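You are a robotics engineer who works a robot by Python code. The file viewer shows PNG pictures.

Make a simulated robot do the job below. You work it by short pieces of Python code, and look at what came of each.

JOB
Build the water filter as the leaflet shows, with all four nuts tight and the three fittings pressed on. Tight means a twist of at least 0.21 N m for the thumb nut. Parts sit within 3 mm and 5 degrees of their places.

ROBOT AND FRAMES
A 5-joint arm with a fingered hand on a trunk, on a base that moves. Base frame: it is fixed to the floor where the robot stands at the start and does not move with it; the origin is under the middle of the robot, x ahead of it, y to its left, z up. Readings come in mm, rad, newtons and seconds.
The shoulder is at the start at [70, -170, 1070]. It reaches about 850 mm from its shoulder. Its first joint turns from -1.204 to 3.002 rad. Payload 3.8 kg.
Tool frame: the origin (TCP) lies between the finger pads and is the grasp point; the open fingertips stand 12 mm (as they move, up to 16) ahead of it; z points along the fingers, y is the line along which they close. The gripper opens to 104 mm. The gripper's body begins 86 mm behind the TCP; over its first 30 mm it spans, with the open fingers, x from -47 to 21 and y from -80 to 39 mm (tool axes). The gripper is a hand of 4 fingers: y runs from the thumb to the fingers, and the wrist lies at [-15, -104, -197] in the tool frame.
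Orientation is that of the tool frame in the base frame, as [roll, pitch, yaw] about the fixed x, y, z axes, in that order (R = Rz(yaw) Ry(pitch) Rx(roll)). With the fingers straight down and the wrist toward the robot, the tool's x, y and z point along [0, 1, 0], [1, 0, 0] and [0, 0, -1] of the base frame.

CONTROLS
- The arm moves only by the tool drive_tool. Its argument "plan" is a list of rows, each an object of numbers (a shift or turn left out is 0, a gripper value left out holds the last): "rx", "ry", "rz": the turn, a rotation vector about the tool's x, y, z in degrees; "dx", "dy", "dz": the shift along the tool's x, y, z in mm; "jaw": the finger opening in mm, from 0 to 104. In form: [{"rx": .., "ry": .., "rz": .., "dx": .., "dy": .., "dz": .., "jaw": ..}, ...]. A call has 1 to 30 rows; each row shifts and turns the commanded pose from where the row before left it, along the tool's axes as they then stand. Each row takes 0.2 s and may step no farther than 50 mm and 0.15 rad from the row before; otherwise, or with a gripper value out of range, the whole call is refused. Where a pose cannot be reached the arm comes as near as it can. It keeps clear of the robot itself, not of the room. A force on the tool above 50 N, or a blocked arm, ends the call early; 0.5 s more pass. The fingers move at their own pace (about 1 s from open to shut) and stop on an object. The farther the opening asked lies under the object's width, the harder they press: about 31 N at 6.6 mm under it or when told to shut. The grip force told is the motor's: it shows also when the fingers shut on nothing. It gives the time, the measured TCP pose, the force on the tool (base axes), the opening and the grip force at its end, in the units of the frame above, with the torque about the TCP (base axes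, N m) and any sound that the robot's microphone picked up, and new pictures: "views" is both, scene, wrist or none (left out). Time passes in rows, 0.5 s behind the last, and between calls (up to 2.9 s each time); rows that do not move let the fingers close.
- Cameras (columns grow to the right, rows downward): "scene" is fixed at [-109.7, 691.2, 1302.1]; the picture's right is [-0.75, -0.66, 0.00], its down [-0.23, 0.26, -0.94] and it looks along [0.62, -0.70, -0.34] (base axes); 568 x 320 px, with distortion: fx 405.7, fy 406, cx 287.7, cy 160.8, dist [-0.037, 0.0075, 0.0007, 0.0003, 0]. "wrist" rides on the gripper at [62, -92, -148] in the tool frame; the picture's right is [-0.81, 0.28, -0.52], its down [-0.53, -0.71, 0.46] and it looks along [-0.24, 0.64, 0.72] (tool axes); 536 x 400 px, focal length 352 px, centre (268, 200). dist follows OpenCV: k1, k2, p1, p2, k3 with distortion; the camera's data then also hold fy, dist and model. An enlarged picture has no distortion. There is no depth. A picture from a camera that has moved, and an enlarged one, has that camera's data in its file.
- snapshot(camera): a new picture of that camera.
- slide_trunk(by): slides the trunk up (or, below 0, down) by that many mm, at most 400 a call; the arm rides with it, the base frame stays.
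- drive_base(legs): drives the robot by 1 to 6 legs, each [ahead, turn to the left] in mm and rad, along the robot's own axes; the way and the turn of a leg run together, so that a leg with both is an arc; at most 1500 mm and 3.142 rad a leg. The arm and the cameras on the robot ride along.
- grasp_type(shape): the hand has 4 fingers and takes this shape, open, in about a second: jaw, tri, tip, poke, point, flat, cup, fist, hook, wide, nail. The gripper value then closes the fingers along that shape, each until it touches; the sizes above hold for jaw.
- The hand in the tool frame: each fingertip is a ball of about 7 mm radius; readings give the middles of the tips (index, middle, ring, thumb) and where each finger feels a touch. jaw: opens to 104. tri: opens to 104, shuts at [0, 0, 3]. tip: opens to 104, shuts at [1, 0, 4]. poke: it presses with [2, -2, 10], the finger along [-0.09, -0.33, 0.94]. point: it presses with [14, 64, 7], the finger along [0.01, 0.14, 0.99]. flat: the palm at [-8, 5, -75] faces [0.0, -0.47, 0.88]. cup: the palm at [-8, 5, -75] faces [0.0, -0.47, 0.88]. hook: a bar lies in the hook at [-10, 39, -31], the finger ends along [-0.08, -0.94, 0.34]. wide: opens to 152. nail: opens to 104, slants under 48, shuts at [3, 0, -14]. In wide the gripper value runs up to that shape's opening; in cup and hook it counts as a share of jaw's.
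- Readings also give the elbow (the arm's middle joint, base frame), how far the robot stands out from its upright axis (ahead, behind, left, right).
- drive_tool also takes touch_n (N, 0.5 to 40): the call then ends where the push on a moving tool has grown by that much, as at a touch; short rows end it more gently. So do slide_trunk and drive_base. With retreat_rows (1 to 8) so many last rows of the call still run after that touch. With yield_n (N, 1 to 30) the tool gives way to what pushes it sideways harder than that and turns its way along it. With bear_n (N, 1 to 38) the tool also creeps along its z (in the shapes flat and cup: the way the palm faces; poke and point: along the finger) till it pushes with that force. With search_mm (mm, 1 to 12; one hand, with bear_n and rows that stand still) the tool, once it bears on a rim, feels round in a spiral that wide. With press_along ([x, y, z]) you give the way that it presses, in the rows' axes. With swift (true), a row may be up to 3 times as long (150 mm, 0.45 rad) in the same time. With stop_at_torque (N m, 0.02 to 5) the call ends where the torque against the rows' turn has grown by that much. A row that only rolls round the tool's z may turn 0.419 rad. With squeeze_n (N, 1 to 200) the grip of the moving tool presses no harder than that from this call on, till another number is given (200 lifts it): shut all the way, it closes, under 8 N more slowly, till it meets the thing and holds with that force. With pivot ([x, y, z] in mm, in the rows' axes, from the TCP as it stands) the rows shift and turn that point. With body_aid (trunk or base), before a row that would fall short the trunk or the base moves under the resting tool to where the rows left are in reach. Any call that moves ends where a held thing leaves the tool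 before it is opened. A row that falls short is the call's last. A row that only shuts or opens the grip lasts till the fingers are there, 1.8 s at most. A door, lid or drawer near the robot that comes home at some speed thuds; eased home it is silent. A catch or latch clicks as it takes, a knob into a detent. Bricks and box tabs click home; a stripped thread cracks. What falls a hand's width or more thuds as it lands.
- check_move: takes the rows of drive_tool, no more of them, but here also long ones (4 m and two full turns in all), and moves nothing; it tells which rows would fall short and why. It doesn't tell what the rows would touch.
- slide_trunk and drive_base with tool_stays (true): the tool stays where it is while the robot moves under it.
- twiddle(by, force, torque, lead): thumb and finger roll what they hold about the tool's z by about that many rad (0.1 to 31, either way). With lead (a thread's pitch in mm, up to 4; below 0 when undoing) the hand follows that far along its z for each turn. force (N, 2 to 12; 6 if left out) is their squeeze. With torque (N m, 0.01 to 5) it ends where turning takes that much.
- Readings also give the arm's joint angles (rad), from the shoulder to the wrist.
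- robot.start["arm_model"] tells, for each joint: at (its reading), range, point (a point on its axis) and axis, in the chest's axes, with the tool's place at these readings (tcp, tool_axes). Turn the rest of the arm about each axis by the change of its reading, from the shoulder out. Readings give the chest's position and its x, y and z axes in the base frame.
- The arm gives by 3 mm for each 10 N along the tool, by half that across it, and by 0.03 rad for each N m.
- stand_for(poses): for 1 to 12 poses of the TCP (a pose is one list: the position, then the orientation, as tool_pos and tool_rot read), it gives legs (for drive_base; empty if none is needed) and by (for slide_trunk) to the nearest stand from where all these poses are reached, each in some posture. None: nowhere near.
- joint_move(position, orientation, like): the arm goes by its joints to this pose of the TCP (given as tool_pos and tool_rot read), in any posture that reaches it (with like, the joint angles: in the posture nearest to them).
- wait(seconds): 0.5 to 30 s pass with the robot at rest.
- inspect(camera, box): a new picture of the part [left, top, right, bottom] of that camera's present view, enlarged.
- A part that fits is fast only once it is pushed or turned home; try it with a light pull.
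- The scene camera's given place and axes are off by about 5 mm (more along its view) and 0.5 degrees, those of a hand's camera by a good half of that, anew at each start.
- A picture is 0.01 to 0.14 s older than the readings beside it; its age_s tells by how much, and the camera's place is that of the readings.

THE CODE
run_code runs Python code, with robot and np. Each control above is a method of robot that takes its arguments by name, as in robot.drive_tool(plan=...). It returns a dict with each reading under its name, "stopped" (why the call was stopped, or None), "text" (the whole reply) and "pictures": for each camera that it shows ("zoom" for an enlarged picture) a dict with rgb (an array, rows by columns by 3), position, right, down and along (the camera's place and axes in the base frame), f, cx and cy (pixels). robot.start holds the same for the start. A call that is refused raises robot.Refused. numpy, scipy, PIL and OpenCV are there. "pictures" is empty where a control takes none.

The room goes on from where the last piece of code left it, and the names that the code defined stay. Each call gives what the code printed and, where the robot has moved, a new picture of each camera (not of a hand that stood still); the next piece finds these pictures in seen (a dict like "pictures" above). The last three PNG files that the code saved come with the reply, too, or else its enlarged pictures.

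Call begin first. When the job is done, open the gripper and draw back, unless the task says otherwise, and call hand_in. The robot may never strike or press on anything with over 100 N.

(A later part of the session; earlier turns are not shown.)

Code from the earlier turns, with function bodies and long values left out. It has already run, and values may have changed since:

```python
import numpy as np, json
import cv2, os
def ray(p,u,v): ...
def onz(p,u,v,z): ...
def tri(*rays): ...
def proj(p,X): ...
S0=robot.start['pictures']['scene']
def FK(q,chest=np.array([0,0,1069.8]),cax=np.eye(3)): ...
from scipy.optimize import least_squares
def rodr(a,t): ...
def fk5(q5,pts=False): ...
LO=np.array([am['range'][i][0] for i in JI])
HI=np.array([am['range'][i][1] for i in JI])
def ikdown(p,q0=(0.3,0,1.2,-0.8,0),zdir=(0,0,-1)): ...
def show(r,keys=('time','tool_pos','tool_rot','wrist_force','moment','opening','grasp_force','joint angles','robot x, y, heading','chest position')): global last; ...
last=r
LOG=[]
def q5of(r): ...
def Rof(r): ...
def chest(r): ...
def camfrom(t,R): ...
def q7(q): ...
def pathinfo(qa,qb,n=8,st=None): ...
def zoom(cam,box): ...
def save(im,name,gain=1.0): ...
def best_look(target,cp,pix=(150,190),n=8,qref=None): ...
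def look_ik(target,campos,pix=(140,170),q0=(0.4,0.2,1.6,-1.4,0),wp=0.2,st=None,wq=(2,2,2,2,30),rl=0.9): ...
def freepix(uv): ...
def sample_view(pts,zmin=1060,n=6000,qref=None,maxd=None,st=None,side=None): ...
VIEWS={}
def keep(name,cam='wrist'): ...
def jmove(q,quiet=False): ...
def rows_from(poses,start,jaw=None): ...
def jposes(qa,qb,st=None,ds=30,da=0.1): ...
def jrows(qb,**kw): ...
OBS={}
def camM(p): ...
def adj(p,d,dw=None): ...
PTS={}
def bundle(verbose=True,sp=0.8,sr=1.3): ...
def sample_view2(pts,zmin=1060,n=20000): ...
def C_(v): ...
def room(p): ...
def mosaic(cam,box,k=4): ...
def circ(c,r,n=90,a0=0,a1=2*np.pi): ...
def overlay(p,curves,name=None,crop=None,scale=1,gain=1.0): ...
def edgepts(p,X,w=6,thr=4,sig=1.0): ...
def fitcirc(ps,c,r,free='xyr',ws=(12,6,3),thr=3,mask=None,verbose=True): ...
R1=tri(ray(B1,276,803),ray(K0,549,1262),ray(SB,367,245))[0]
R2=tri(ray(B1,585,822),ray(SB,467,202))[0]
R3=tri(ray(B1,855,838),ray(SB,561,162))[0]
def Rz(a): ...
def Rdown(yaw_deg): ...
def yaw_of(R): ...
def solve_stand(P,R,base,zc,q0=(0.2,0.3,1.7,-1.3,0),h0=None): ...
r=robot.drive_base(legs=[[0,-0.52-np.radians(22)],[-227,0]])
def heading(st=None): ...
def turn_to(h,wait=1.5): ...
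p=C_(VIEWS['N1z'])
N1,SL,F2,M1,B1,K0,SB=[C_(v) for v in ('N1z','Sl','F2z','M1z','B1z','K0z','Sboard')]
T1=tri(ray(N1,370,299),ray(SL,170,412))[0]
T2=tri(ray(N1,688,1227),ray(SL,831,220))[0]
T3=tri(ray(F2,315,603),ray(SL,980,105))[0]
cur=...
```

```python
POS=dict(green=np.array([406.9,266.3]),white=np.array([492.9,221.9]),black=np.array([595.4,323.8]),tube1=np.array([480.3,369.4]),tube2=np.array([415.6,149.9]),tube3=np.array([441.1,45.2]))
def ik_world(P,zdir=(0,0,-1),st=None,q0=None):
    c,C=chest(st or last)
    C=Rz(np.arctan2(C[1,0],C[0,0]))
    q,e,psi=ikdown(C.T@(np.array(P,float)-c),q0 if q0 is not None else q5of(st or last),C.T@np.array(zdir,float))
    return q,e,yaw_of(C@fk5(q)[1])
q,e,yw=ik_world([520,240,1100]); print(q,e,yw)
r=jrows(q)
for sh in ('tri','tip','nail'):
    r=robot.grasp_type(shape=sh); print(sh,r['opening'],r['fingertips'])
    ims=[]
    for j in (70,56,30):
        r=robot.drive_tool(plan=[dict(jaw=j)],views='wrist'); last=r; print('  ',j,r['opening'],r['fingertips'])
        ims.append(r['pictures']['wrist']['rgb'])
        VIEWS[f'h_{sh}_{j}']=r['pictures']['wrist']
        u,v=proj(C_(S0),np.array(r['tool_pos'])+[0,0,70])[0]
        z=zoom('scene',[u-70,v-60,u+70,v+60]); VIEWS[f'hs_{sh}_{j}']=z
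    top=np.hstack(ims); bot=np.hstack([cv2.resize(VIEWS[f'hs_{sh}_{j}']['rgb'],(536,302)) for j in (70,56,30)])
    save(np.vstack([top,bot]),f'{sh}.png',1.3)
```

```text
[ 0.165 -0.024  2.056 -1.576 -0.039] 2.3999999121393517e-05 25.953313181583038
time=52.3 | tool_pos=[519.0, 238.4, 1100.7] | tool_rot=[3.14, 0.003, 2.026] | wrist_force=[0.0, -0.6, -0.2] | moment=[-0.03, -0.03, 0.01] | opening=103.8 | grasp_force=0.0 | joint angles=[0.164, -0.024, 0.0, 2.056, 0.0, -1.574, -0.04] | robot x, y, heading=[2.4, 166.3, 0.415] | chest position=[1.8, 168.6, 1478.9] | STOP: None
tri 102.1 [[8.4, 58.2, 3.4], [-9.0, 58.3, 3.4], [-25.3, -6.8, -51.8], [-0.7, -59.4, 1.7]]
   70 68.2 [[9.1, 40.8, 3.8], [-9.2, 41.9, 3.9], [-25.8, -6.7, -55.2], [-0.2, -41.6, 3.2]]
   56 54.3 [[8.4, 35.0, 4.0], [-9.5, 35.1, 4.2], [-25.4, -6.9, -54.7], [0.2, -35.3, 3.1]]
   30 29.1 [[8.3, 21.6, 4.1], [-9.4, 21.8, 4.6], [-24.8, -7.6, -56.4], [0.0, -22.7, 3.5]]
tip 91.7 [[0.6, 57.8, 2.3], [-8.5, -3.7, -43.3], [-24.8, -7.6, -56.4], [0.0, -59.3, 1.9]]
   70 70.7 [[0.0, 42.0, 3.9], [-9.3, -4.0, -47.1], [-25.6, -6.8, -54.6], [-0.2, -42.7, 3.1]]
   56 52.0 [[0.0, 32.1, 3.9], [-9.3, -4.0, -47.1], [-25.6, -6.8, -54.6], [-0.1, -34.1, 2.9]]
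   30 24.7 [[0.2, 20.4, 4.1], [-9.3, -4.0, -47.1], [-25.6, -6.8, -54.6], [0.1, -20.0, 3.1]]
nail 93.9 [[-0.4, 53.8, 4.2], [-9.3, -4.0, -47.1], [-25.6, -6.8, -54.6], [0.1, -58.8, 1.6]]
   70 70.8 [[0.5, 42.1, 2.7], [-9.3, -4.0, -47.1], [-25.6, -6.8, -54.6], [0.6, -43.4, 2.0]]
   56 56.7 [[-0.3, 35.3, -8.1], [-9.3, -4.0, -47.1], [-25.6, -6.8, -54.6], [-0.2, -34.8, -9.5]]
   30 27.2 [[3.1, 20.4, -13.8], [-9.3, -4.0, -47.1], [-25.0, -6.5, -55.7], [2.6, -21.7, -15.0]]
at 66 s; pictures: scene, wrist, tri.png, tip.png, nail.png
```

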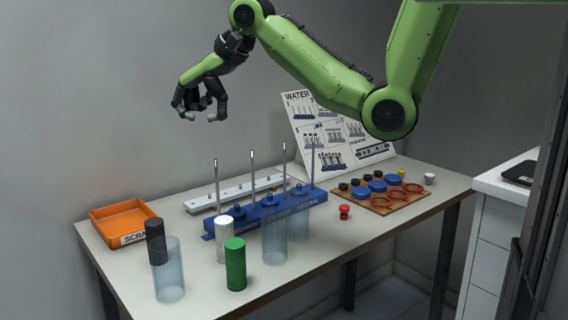

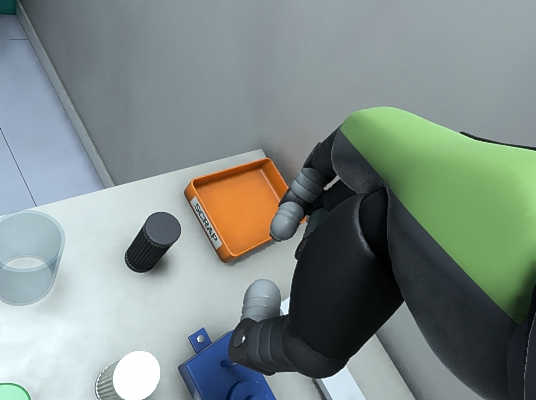

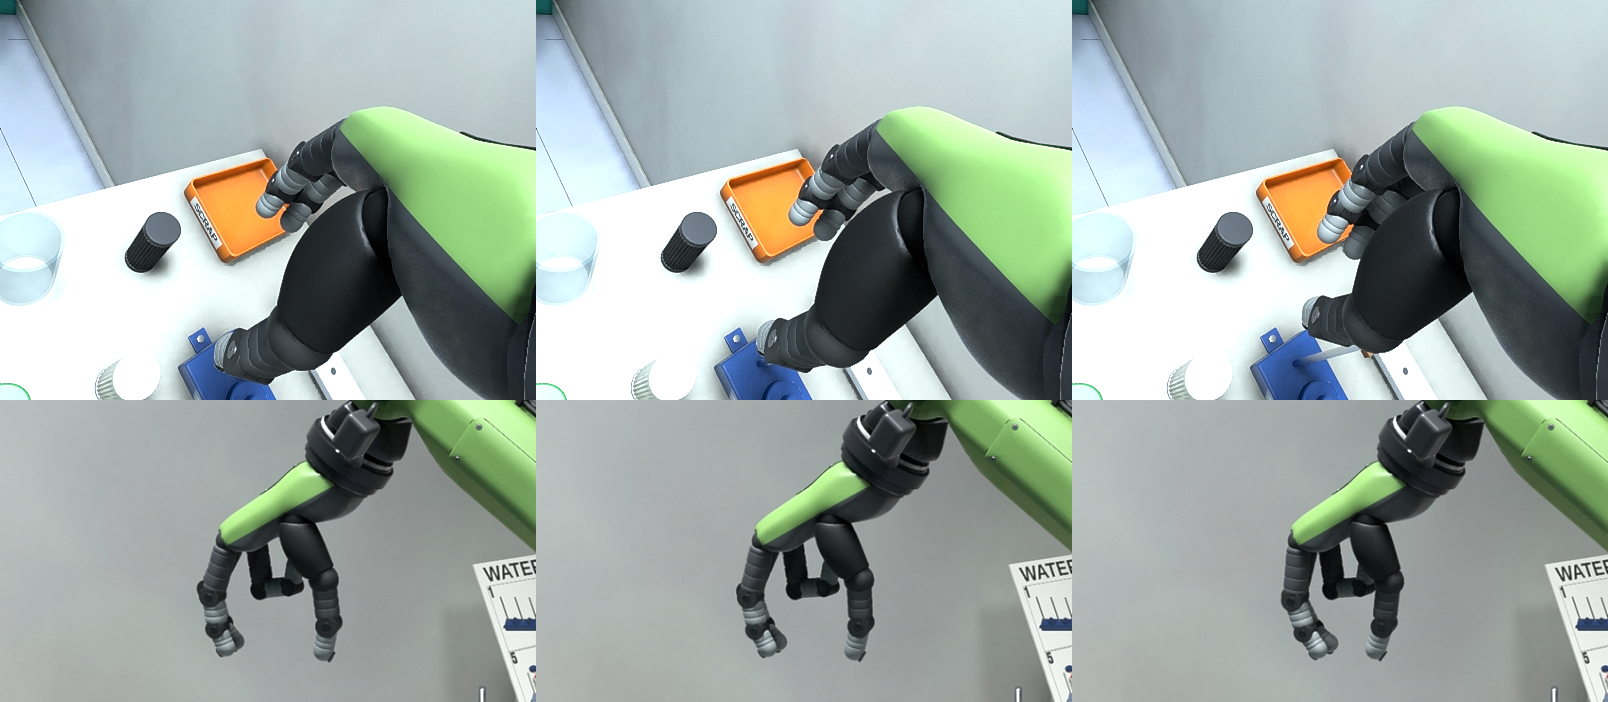

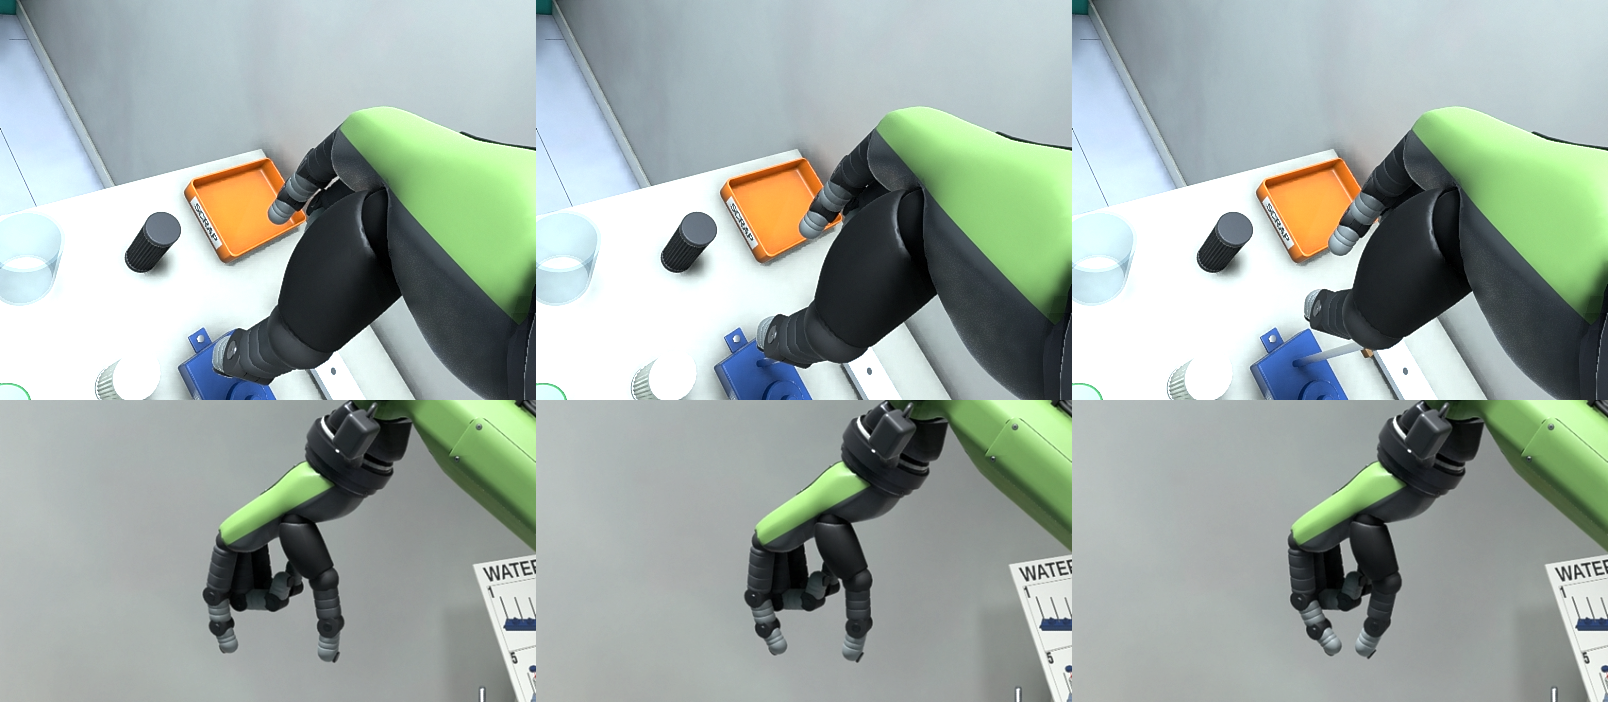

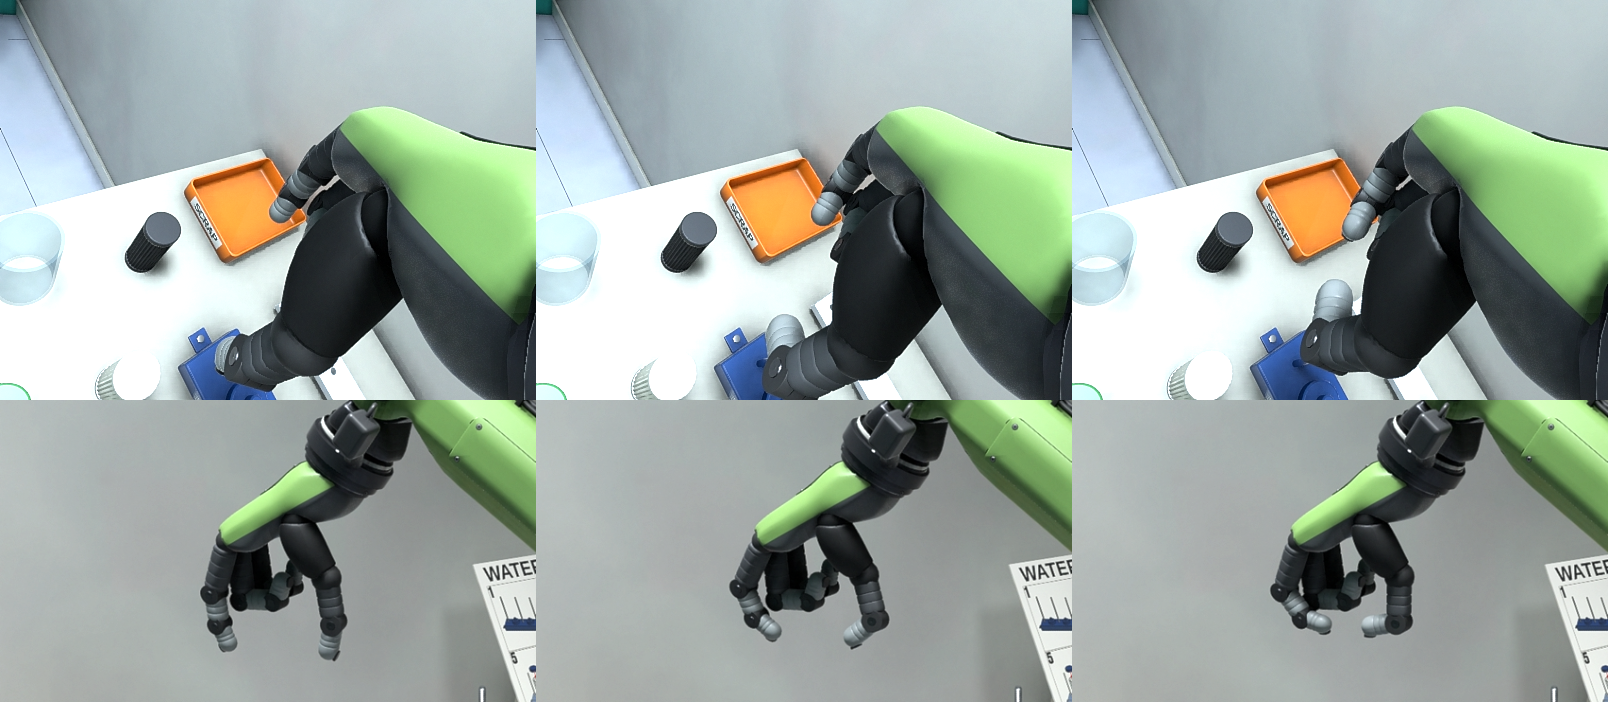

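```python
def Ry(a): return np.array([[np.cos(a),0,np.sin(a)],[0,1,0],[-np.sin(a),0,np.cos(a)]])
def Rx(a): return np.array([[1,0,0],[0,np.cos(a),-np.sin(a)],[0,np.sin(a),np.cos(a)]])
DOWN=np.array([0,0,-1.])
def mkhold(p=(0,0,0),lean=0.,pitch=0.):
    v=(Ry(np.radians(-lean))@Rx(np.radians(pitch))).T@np.array([0,0,1.])
    return dict(p=np.array(p,float),v=v)
def pose(st=None): st=st or last; return np.array(st['tool_pos'],float),Rof(st)
def held(h,st=None): t,R=pose(st); return t+R@h['p']
def chestp(st=None):
    c,C=chest(st or last); return c,Rz(np.arctan2(C[1,0],C[0,0]))
def ik_hold(P,h,q0=None,cC=None,axis=DOWN):
    c,C=cC or chestp(); P=np.array(P,float)
    def f(q):
        t,R=fk5(q); return np.r_[c+C@(t+R@h['p'])-P,300*(C@R@h['v']-axis)]
    q0=q5of(last) if q0 is None else q0
    r=least_squares(f,np.clip(q0,LO+2e-3,HI-2e-3),bounds=(LO+1e-3,HI-1e-3))
    t,R=fk5(r.x); return r.x,np.sqrt(2*r.cost),c+C@t,C@R
def stand_hold(P,yaw,h,zc,base=None,q0=(0.2,0.3,1.7,-1.3,0)):
    P=np.array(P,float); c=np.array([*(chestp()[0][:2] if base is None else base),zc])
    def f(x):
        t,R=fk5(x[:5]); H=Rz(x[5]); R=H@R
        return np.r_[c+H@t+R@h['p']-P,300*(R@h['v']-DOWN),5*(yaw_of(R)-yaw)]
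    r=least_squares(f,np.r_[q0,np.arctan2(*(P-c)[[1,0]])+0.4],bounds=(np.r_[LO+.03,-4],np.r_[HI-.03,4]))
    return np.degrees(r.x[5]),r.x[:5],np.sqrt(2*r.cost)
KEYS=('time','tool_pos','wrist_force','moment','opening','grasp_force')
def rep(r,extra=True):
    global last
    last=r; LOG.append({k:v for k,v in r.items() if k!='pictures'})
    std=('stopped','text','pictures','time','tool_pos','tool_rot','wrist_force','moment','opening','grasp_force','shape','fingertips','joint angles','elbow','trunk travel left (down, up)','robot x, y, heading','stands out','chest position','chest axes',"joints allow a turn about the tool's z of")
    ex={k:v for k,v in r.items() if k not in std}
    print(f"t={r['time']} pos={r['tool_pos']} yaw={yaw_of(Rof(r)):.1f} zc={r['chest position'][2]} F={r['wrist_force']} M={r['moment']} op={r['opening']} g={r['grasp_force']}",ex if ex else '',('STOP: '+str(r['stopped'])) if r['stopped'] else '')
    return r
def drive(rows,**kw):
    for i in range(0,len(rows),30):
        r=rep(robot.drive_tool(plan=rows[i:i+30],**kw))
        if r['stopped']: break
    return r
def line_rows(P,h,step=25,rel=False,axis=DOWN,settle=0):
    """rows that carry the held point on a straight line to P (or by P if rel), the held axis plumb"""
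    t0,R0=pose(); A=t0+R0@h['p']; a0=R0@h['v']
    B=A+np.array(P,float) if rel else np.array(P,float)
    if rel: axis=a0
    q,e,ts,Rs=ik_hold(A,h,axis=a0)
    n=max(1,int(np.ceil(np.linalg.norm(B-A)/step)),int(np.ceil(np.linalg.norm(a0-axis)/0.06)))
    while True:
        poses=[];qq=q
        for s in np.linspace(0,1,n+1)[1:]:
            ax=a0+(axis-a0)*s; ax/=np.linalg.norm(ax)
            qq,e,t,R=ik_hold(A+(B-A)*s,h,qq,axis=ax)
            if e>0.5: raise ValueError(f'out of reach at s={s:.2f} e={e:.1f} q={qq}')
            poses.append((t,R))
        rows=rows_from(poses,(ts,Rs) if rel else (t0,R0))
        if all(np.hypot(np.hypot(r['rx'],r['ry']),r['rz'])<7.5 and np.hypot(np.hypot(r['dx'],r['dy']),r['dz'])<48 for r in rows): break
        n+=max(1,n//4)
        if n>150: raise ValueError('no smooth path')
    return rows+[{}]*settle
def goto(P,h,step=25,settle=1,**kw): return drive(line_rows(P,h,step,settle=settle),**kw)
def nudge(d,h,step=10,settle=1,**kw): return drive(line_rows(d,h,step,rel=True,settle=settle),**kw)
def trunk(by,**kw): return rep(robot.slide_trunk(by=float(by),**kw))
def trunk_to(z,h,**kw): return trunk(z-held(h)[2],**kw)
def jaw(j,n=1,**kw): return drive([dict(jaw=float(j))]+[{}]*(n-1),**kw)
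def turn_to(hd,wait=1.5):
    r=robot.drive_base(legs=[[0,float(np.radians(hd-heading()))]])
    if r['stopped']: print('STOP',r['stopped'])
    rep(robot.wait(seconds=wait)); print('  base',last['robot x, y, heading'],'heading',round(heading(),1))
RINGS=[]
for Rr,ps in ((R1,[B1,K0,SB,M1]),(R2,[B1,SB,M1]),(R3,[B1,SB])):
    xo=fitcirc(ps,Rr,29.5,'xyz',ws=(6,4,3)); xi=fitcirc(ps,xo[:3],25,'xyz',ws=(4,3)); RINGS.append((xo[:3]+xi[:3])/2)
ST=[PTS[n][:2].copy() for n in ('sp1','sp2','sp3')]
HR=mkhold((-0.4,0,3.8),lean=5)
for i in range(3):
    for dz in (400,450):
        print('ring',i,dz,stand_hold(RINGS[i]-[0,0,3],-54,HR,817+dz),' st',stand_hold([*ST[i],837],-9,HR,837+dz))
```

```text
[ 366.78 -216.58  820.41   29.5 ] inl 419 / 480
[ 366.75 -216.6   820.38   25.  ] inl 452 / 480
[ 355.29 -289.66  820.46   29.5 ] inl 314 / 360
[ 355.28 -289.69  820.48   25.  ] inl 312 / 360
[ 343.51 -362.77  820.25   29.5 ] inl 235 / 240
[ 343.46 -362.81  820.2    25.  ] inl 193 / 240
ring 0 400 (np.float64(-3.3332334608905945), array([-0.133,  0.6  ,  2.196, -1.752,  1.033]), np.float64(2.399999918800689e-05))  st (np.float64(32.44018452002908), array([ 0.055,  0.504,  2.009, -1.64 ,  0.776]), np.float64(2.3999999254620277e-05))
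ring 0 450 (np.float64(1.2443952962992657), array([-0.281,  0.662,  2.101, -1.583,  1.203]), np.float64(2.3999999254620534e-05))  st (np.float64(36.00053464551196), array([-0.061,  0.552,  1.919, -1.481,  0.898]), np.float64(2.3999999121393538e-05))
ring 1 400 (np.float64(-14.96330554190062), array([ 0.059,  0.486,  2.015, -1.63 ,  0.735]), np.float64(2.3999999188006892e-05))  st (np.float64(15.9167286455257), array([ 0.14 ,  0.353,  1.96 , -1.548,  0.456]), np.float64(2.39999991880069e-05))
ring 1 450 (np.float64(-11.397686467548994), array([-0.057,  0.536,  1.925, -1.469,  0.856]), np.float64(2.3999999121394656e-05))  st (np.float64(18.875160026999993), array([ 0.043,  0.397,  1.87 , -1.386,  0.548]), np.float64(2.399999919140159e-05))
ring 2 400 (np.float64(-25.318855153931615), array([ 0.258,  0.372,  1.783, -1.504,  0.476]), np.float64(2.3999999121393565e-05))  st (np.float64(-3.2003555701708764), array([ 0.295,  0.138,  1.795, -1.453,  0.076]), np.float64(2.399999905478024e-05))
ring 2 450 (np.float64(-22.789194349986474), array([ 0.174,  0.405,  1.693, -1.352,  0.551]), np.float64(2.3999999121393534e-05))  st (np.float64(-1.9973332335211638), array([ 0.233,  0.155,  1.693, -1.294,  0.107]), np.float64(2.399999912139378e-05))
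at 66 s; pictures: none, as the robot has not moved
```

```python
rep(robot.grasp_type(shape='tri')); jaw(72)
turn_to(1.2)
goto([*RINGS[0][:2],1030],HR)
trunk_to(900,HR)
u,v=proj(C_(S0),np.array(last['tool_pos'])+[0,0,70])[0]
VIEWS['hb']=mosaic('scene',[u-60,v-60,u+60,v+70],6); save(VIEWS['hb'],'a.png',1.4)
```

```text
t=66.8 pos=[518.8, 238.5, 1100.4] yaw=26.1 zc=1478.9 F=[-0.2, 0.1, 0.4] M=[0.01, -0.01, 0.02] op=93.1 g=0.0  
t=68.3 pos=[518.8, 238.5, 1100.5] yaw=26.1 zc=1478.9 F=[-0.1, -0.3, 0.5] M=[-0.03, 0.03, -0.04] op=70.0 g=0.1 {'mean force': [0.14, 0.17, 0.11]} 
t=71.6 pos=[506.2, 35.3, 1100.9] yaw=3.5 zc=1480.0 F=[0.0, -0.6, -1.1] M=[-0.01, 0.0, 0.01] op=70.3 g=0.1 {'mean force': [-0.16, -0.12, -0.02]} 
  base [5.6, 171.3, 0.024] heading 1.4
t=74.7 pos=[367.6, -217.8, 1032.9] yaw=-54.4 zc=1478.6 F=[0.4, 0.4, 0.1] M=[0.01, -0.01, -0.01] op=70.3 g=0.0  
t=76.5 pos=[367.7, -217.5, 903.7] yaw=-54.3 zc=1349.7 F=[0.6, -0.2, 0.7] M=[0.0, -0.02, 0.02] op=70.3 g=0.1
at 77 s; pictures: scene, wrist, a.png
```

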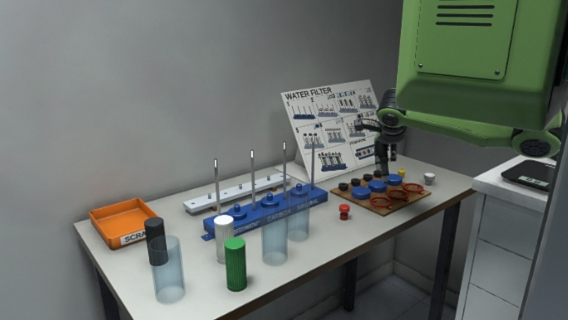

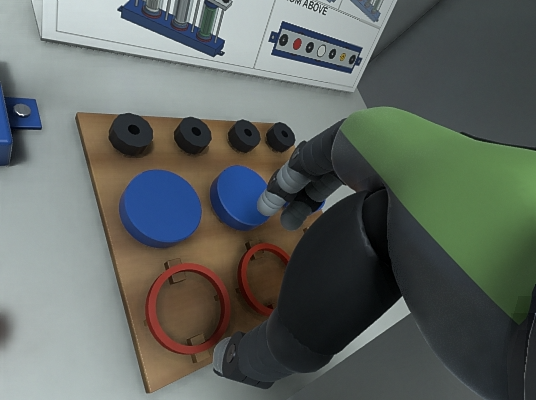

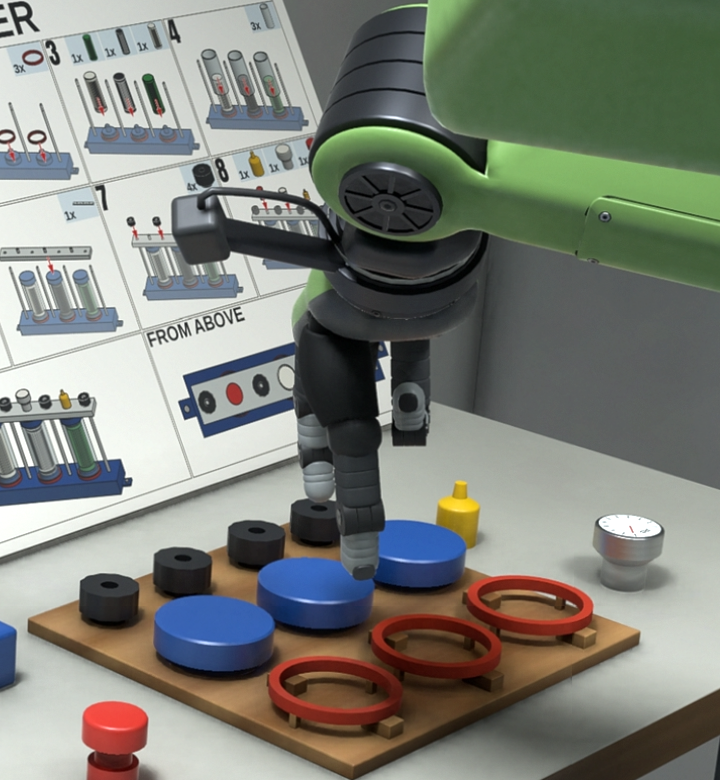

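```python
print(last['elbow'])
trunk_to(840,HR)
def wview(X,half,k=5):
    """enlarged wrist picture round the world point X"""
    t,R=pose(); u,v=proj(camfrom(t,R),X)[0]
    return C_(mosaic('wrist',[int(u-half),int(v-half),int(u+half),int(v+half)],k))
def sview(X,hw,hh=None,k=6):
    u,v=proj(C_(S0),X)[0]; hh=hh or hw
    return C_(mosaic('scene',[int(u-hw),int(v-hh),int(u+hw),int(v+hh)],k))
def tips(st=None):
    t,R=pose(st); return t+np.array((st or last)['fingertips'])@R.T
def ballcurve(p,c,r=7,n=40):
    d=c-p['position']; d/=np.linalg.norm(d); a=np.cross(d,[0,0,1.]);a/=np.linalg.norm(a);b=np.cross(d,a)
    th=np.linspace(0,2*np.pi,n,endpoint=False); return c+r*(np.outer(np.cos(th),a)+np.outer(np.sin(th),b))
p=wview(held(HR),110,4)
xo=fitcirc([p],RINGS[0],29.5,'xyz',ws=(14,6,3)); xi=fitcirc([p],RINGS[0],25,'xyz',ws=(14,6,3))
print(held(HR),RINGS[0]); print(tips())
overlay(p,[circ(xo[:3],29.5),circ(xi[:3],25)]+[ballcurve(p,c) for c in tips()],'a.png',gain=1.3)
s=sview(held(HR),40,35); overlay(s,[ballcurve(s,c) for c in tips()],'b.png',scale=2,gain=1.3);
```

```text
[33.1, -206.6, 1086.3]
t=77.8 pos=[368.2, -216.5, 844.6] yaw=-54.4 zc=1291.2 F=[-0.3, 0.5, -1.1] M=[-0.01, 0.01, -0.03] op=70.3 g=0.1  
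[ 366.28 -215.88  819.71   29.5 ] inl 83 / 120
[ 366.27 -215.89  819.7    25.  ] inl 100 / 120
[ 367.612 -216.924  840.848] [ 366.764 -216.591  820.391]
[[ 399.47  -246.993  840.152]
 [ 385.235 -256.46   842.227]
 [ 347.752 -222.507  901.133]
 [ 343.194 -182.135  842.292]]
at 78 s; pictures: scene, wrist, a.png, b.png
```

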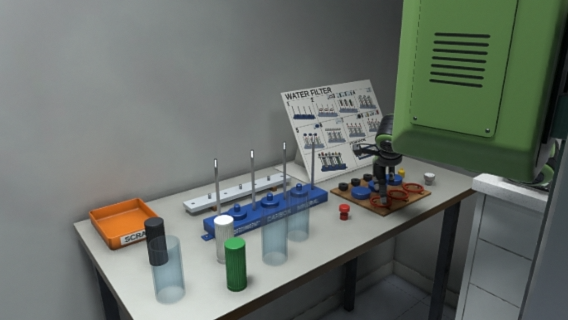

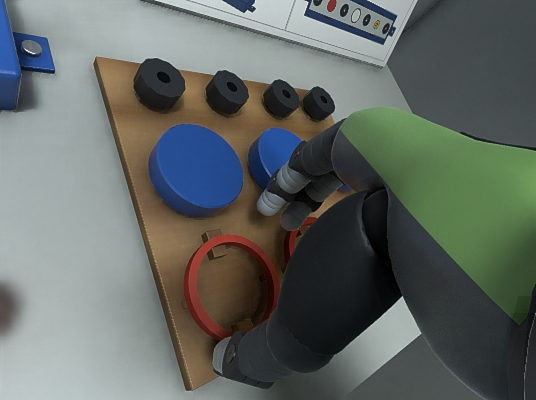

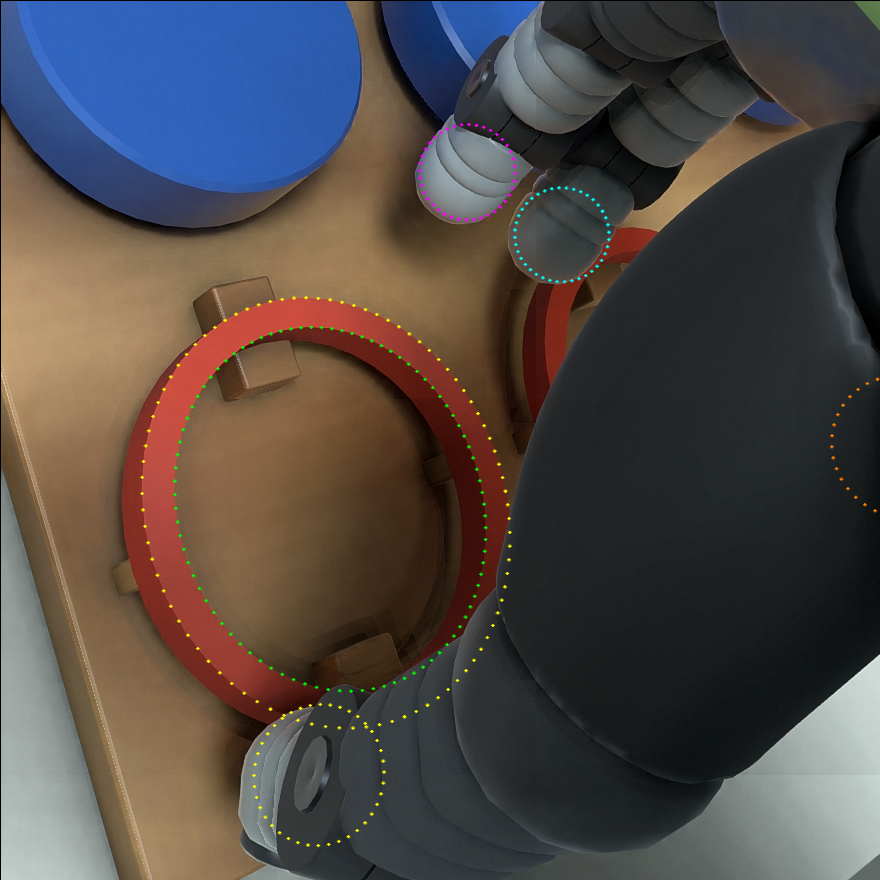

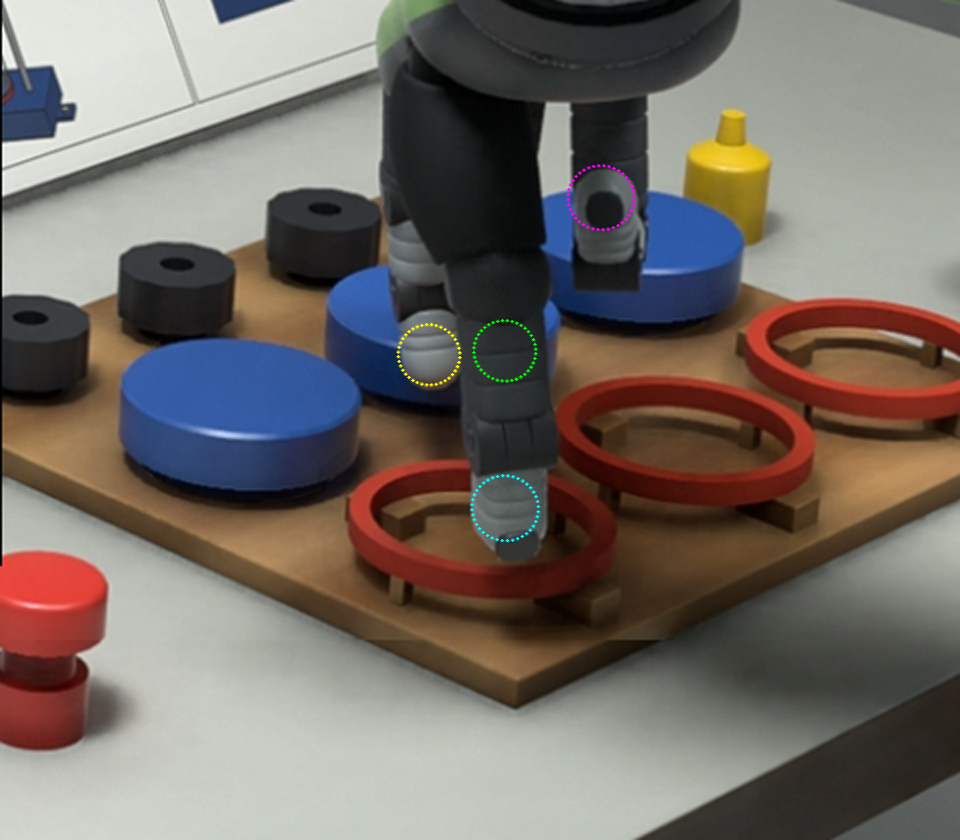

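```python
d=xi[:3]-[0,0,3]-held(HR); print(d)
nudge([d[0],d[1],0],HR)
trunk(d[2],touch_n=4)
p=wview(held(HR),100,4)
xo=fitcirc([p],RINGS[0],29.5,'xyz',ws=(10,6,3)); xi=fitcirc([p],RINGS[0],25,'xyz',ws=(10,6,3))
print(held(HR),xi[:3]-[0,0,3]-held(HR))
overlay(p,[circ(xo[:3],29.5),circ(xi[:3],25)]+[ballcurve(p,c) for c in tips()],'a.png',gain=1.3)
s=sview(held(HR),30,25); overlay(s,[],'b.png',scale=2,gain=1.3);
```

```text
[ -1.346   1.031 -24.151]
t=78.4 pos=[366.4, -215.6, 843.7] yaw=-53.7 zc=1291.2 F=[-0.6, 0.2, 0.9] M=[-0.01, -0.02, 0.0] op=70.3 g=0.0  
t=80.4 pos=[367.1, -216.2, 819.8] yaw=-53.8 zc=1267.5 F=[0.0, 0.3, 0.5] M=[-0.04, -0.04, -0.03] op=70.3 g=0.2 {'touch': [[12.4, 46.7, 10.8], None, None, None]} 
[ 367.86 -215.88  819.85   29.5 ] inl 72 / 120
[ 367.85 -215.96  819.76   25.  ] inl 73 / 120
[ 366.522 -216.631  816.048] [1.326 0.67  0.709]
at 80 s; pictures: scene, wrist, a.png, b.png
```

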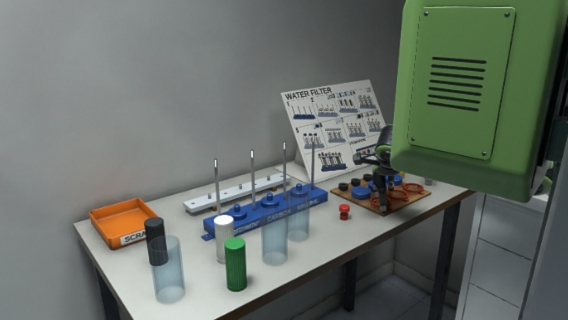

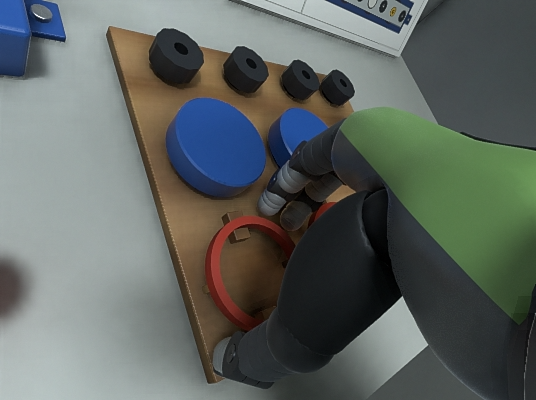

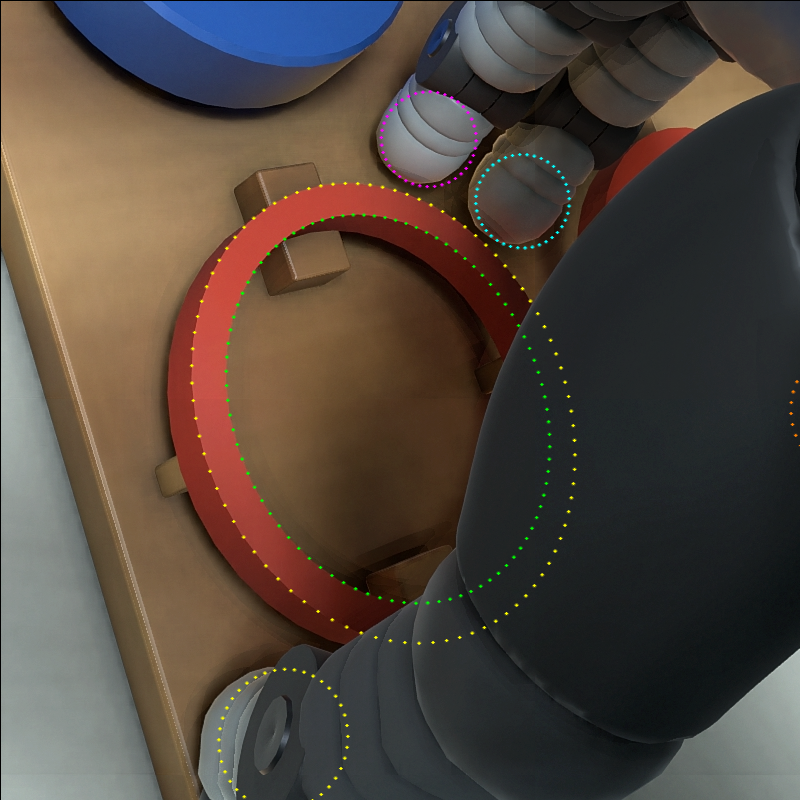

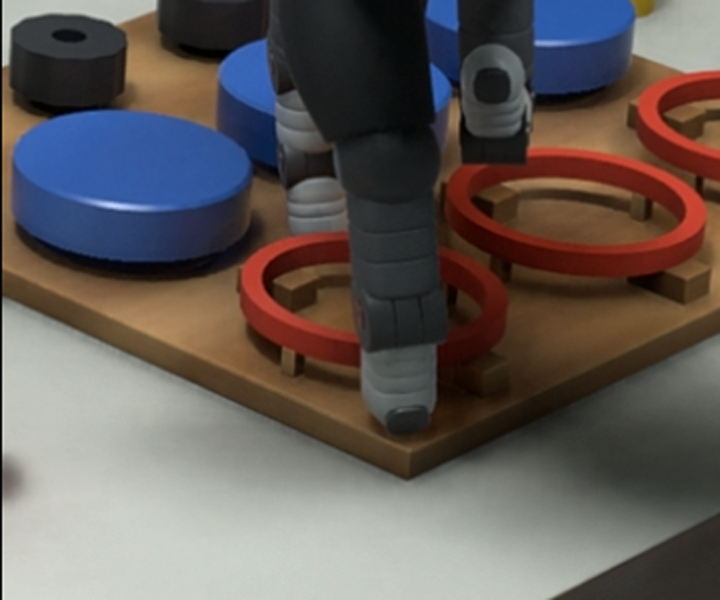

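```python
nudge([0.8,0.4,1.5],HR)
jaw(40,n=3,squeeze_n=8); print(last['fingertips'])
p=wview(held(HR),100,4)
xo=fitcirc([p],RINGS[0],29.5,'xyz',ws=(10,6,3)); xi=fitcirc([p],RINGS[0],25,'xyz',ws=(10,6,3))
print(held(HR),xi[:3]-[0,0,3]-held(HR))
overlay(p,[circ(xo[:3],29.5),circ(xi[:3],25)]+[ballcurve(p,c) for c in tips()],'a.png',gain=1.3)
s=sview(held(HR),30,25); overlay(s,[],'b.png',scale=2,gain=1.3);
```

```text
t=80.9 pos=[367.6, -216.4, 820.7] yaw=-54.0 zc=1267.7 F=[0.0, -0.7, 1.9] M=[-0.03, 0.02, 0.01] op=69.7 g=0.1 {'touch': [[12.8, 45.9, 10.8], None, None, None]} 
t=82.5 pos=[367.7, -215.9, 821.1] yaw=-53.8 zc=1267.7 F=[0.5, 0.0, 1.1] M=[-0.03, -0.06, 0.03] op=52.4 g=8.0 {'mean force': [0.18, 0.05, 1.4], 'touch': [[8.8, 30.8, 5.8], [-7.9, 29.2, 4.6], None, [0.6, -28.2, 2.8]]} 
[[8.9, 34.4, 4.2], [-8.9, 34.9, 3.9], [-25.3, -5.7, -64.3], [-0.6, -34.1, 2.5]]
[ 368.11 -218.1   816.83   29.5 ] inl 38 / 120
[ 368.25 -221.02  814.12   25.  ] inl 34 / 120
[ 367.118 -216.338  817.349] [ 1.136 -4.686 -6.228]
at 83 s; pictures: scene, wrist, a.png, b.png
```

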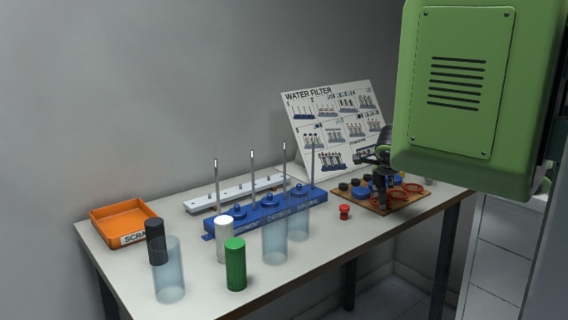

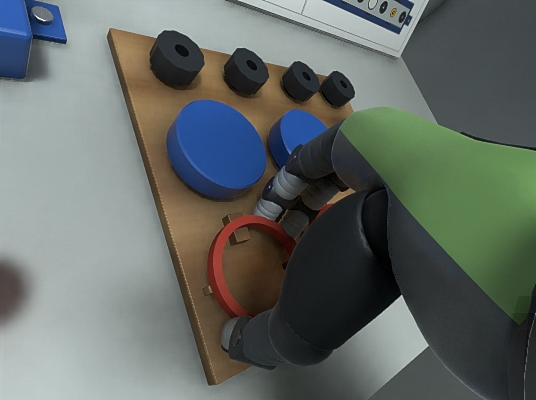

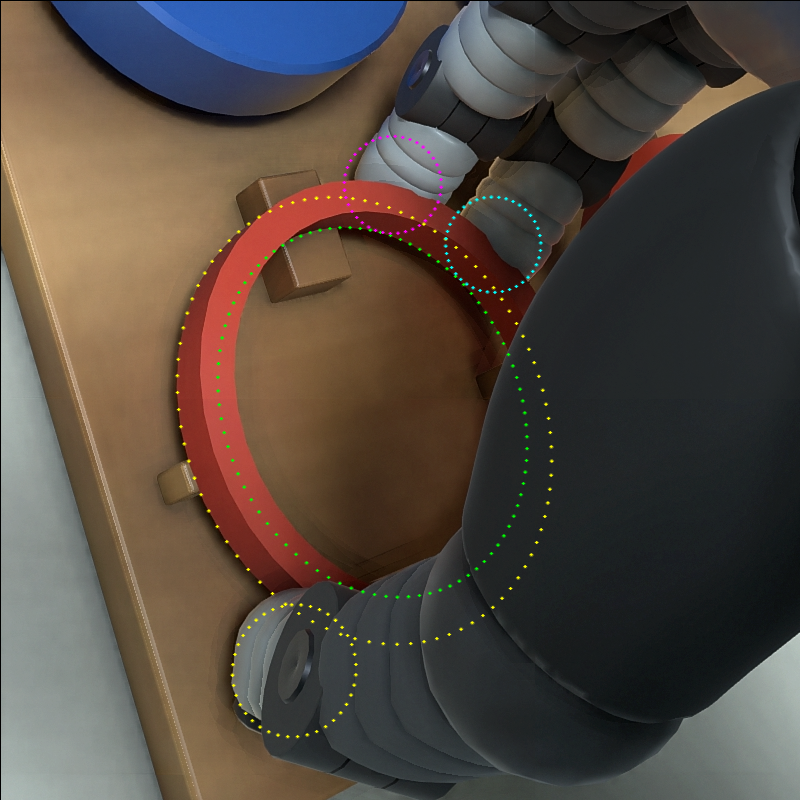

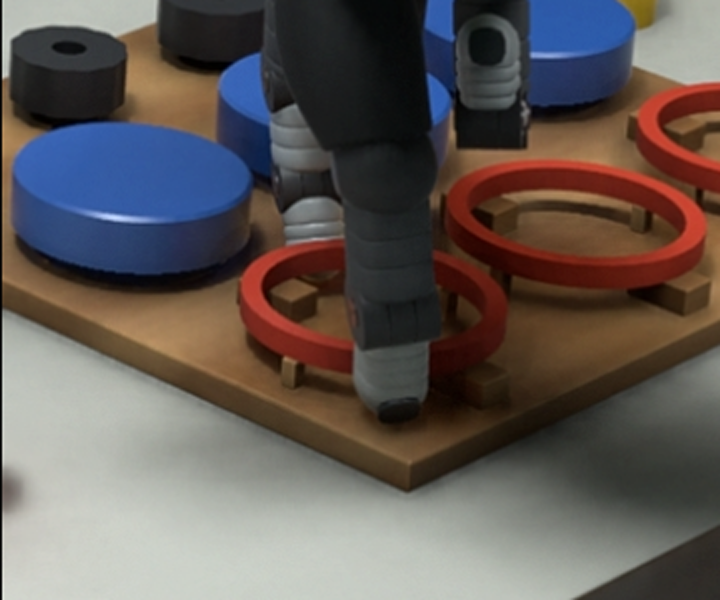

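```python
trunk(40); print(last['fingertips'])
p=wview(held(HR),90,5); s=sview(held(HR),25,20)
save(p,'a.png',1.3); overlay(s,[],'b.png',scale=3,gain=1.3);
```

```text
t=83.6 pos=[366.3, -216.8, 860.2] yaw=-53.9 zc=1306.7 F=[0.0, 0.6, 0.0] M=[-0.03, 0.0, 0.02] op=52.4 g=8.5 {'touch': [[7.9, 29.6, 4.5], [-8.2, 29.1, 4.3], None, [-0.5, -27.6, 3.3]]} 
[[8.9, 34.4, 4.2], [-8.9, 34.9, 3.9], [-25.6, -5.4, -64.9], [-0.6, -34.1, 2.5]]
at 84 s; pictures: scene, wrist, a.png, b.png
```

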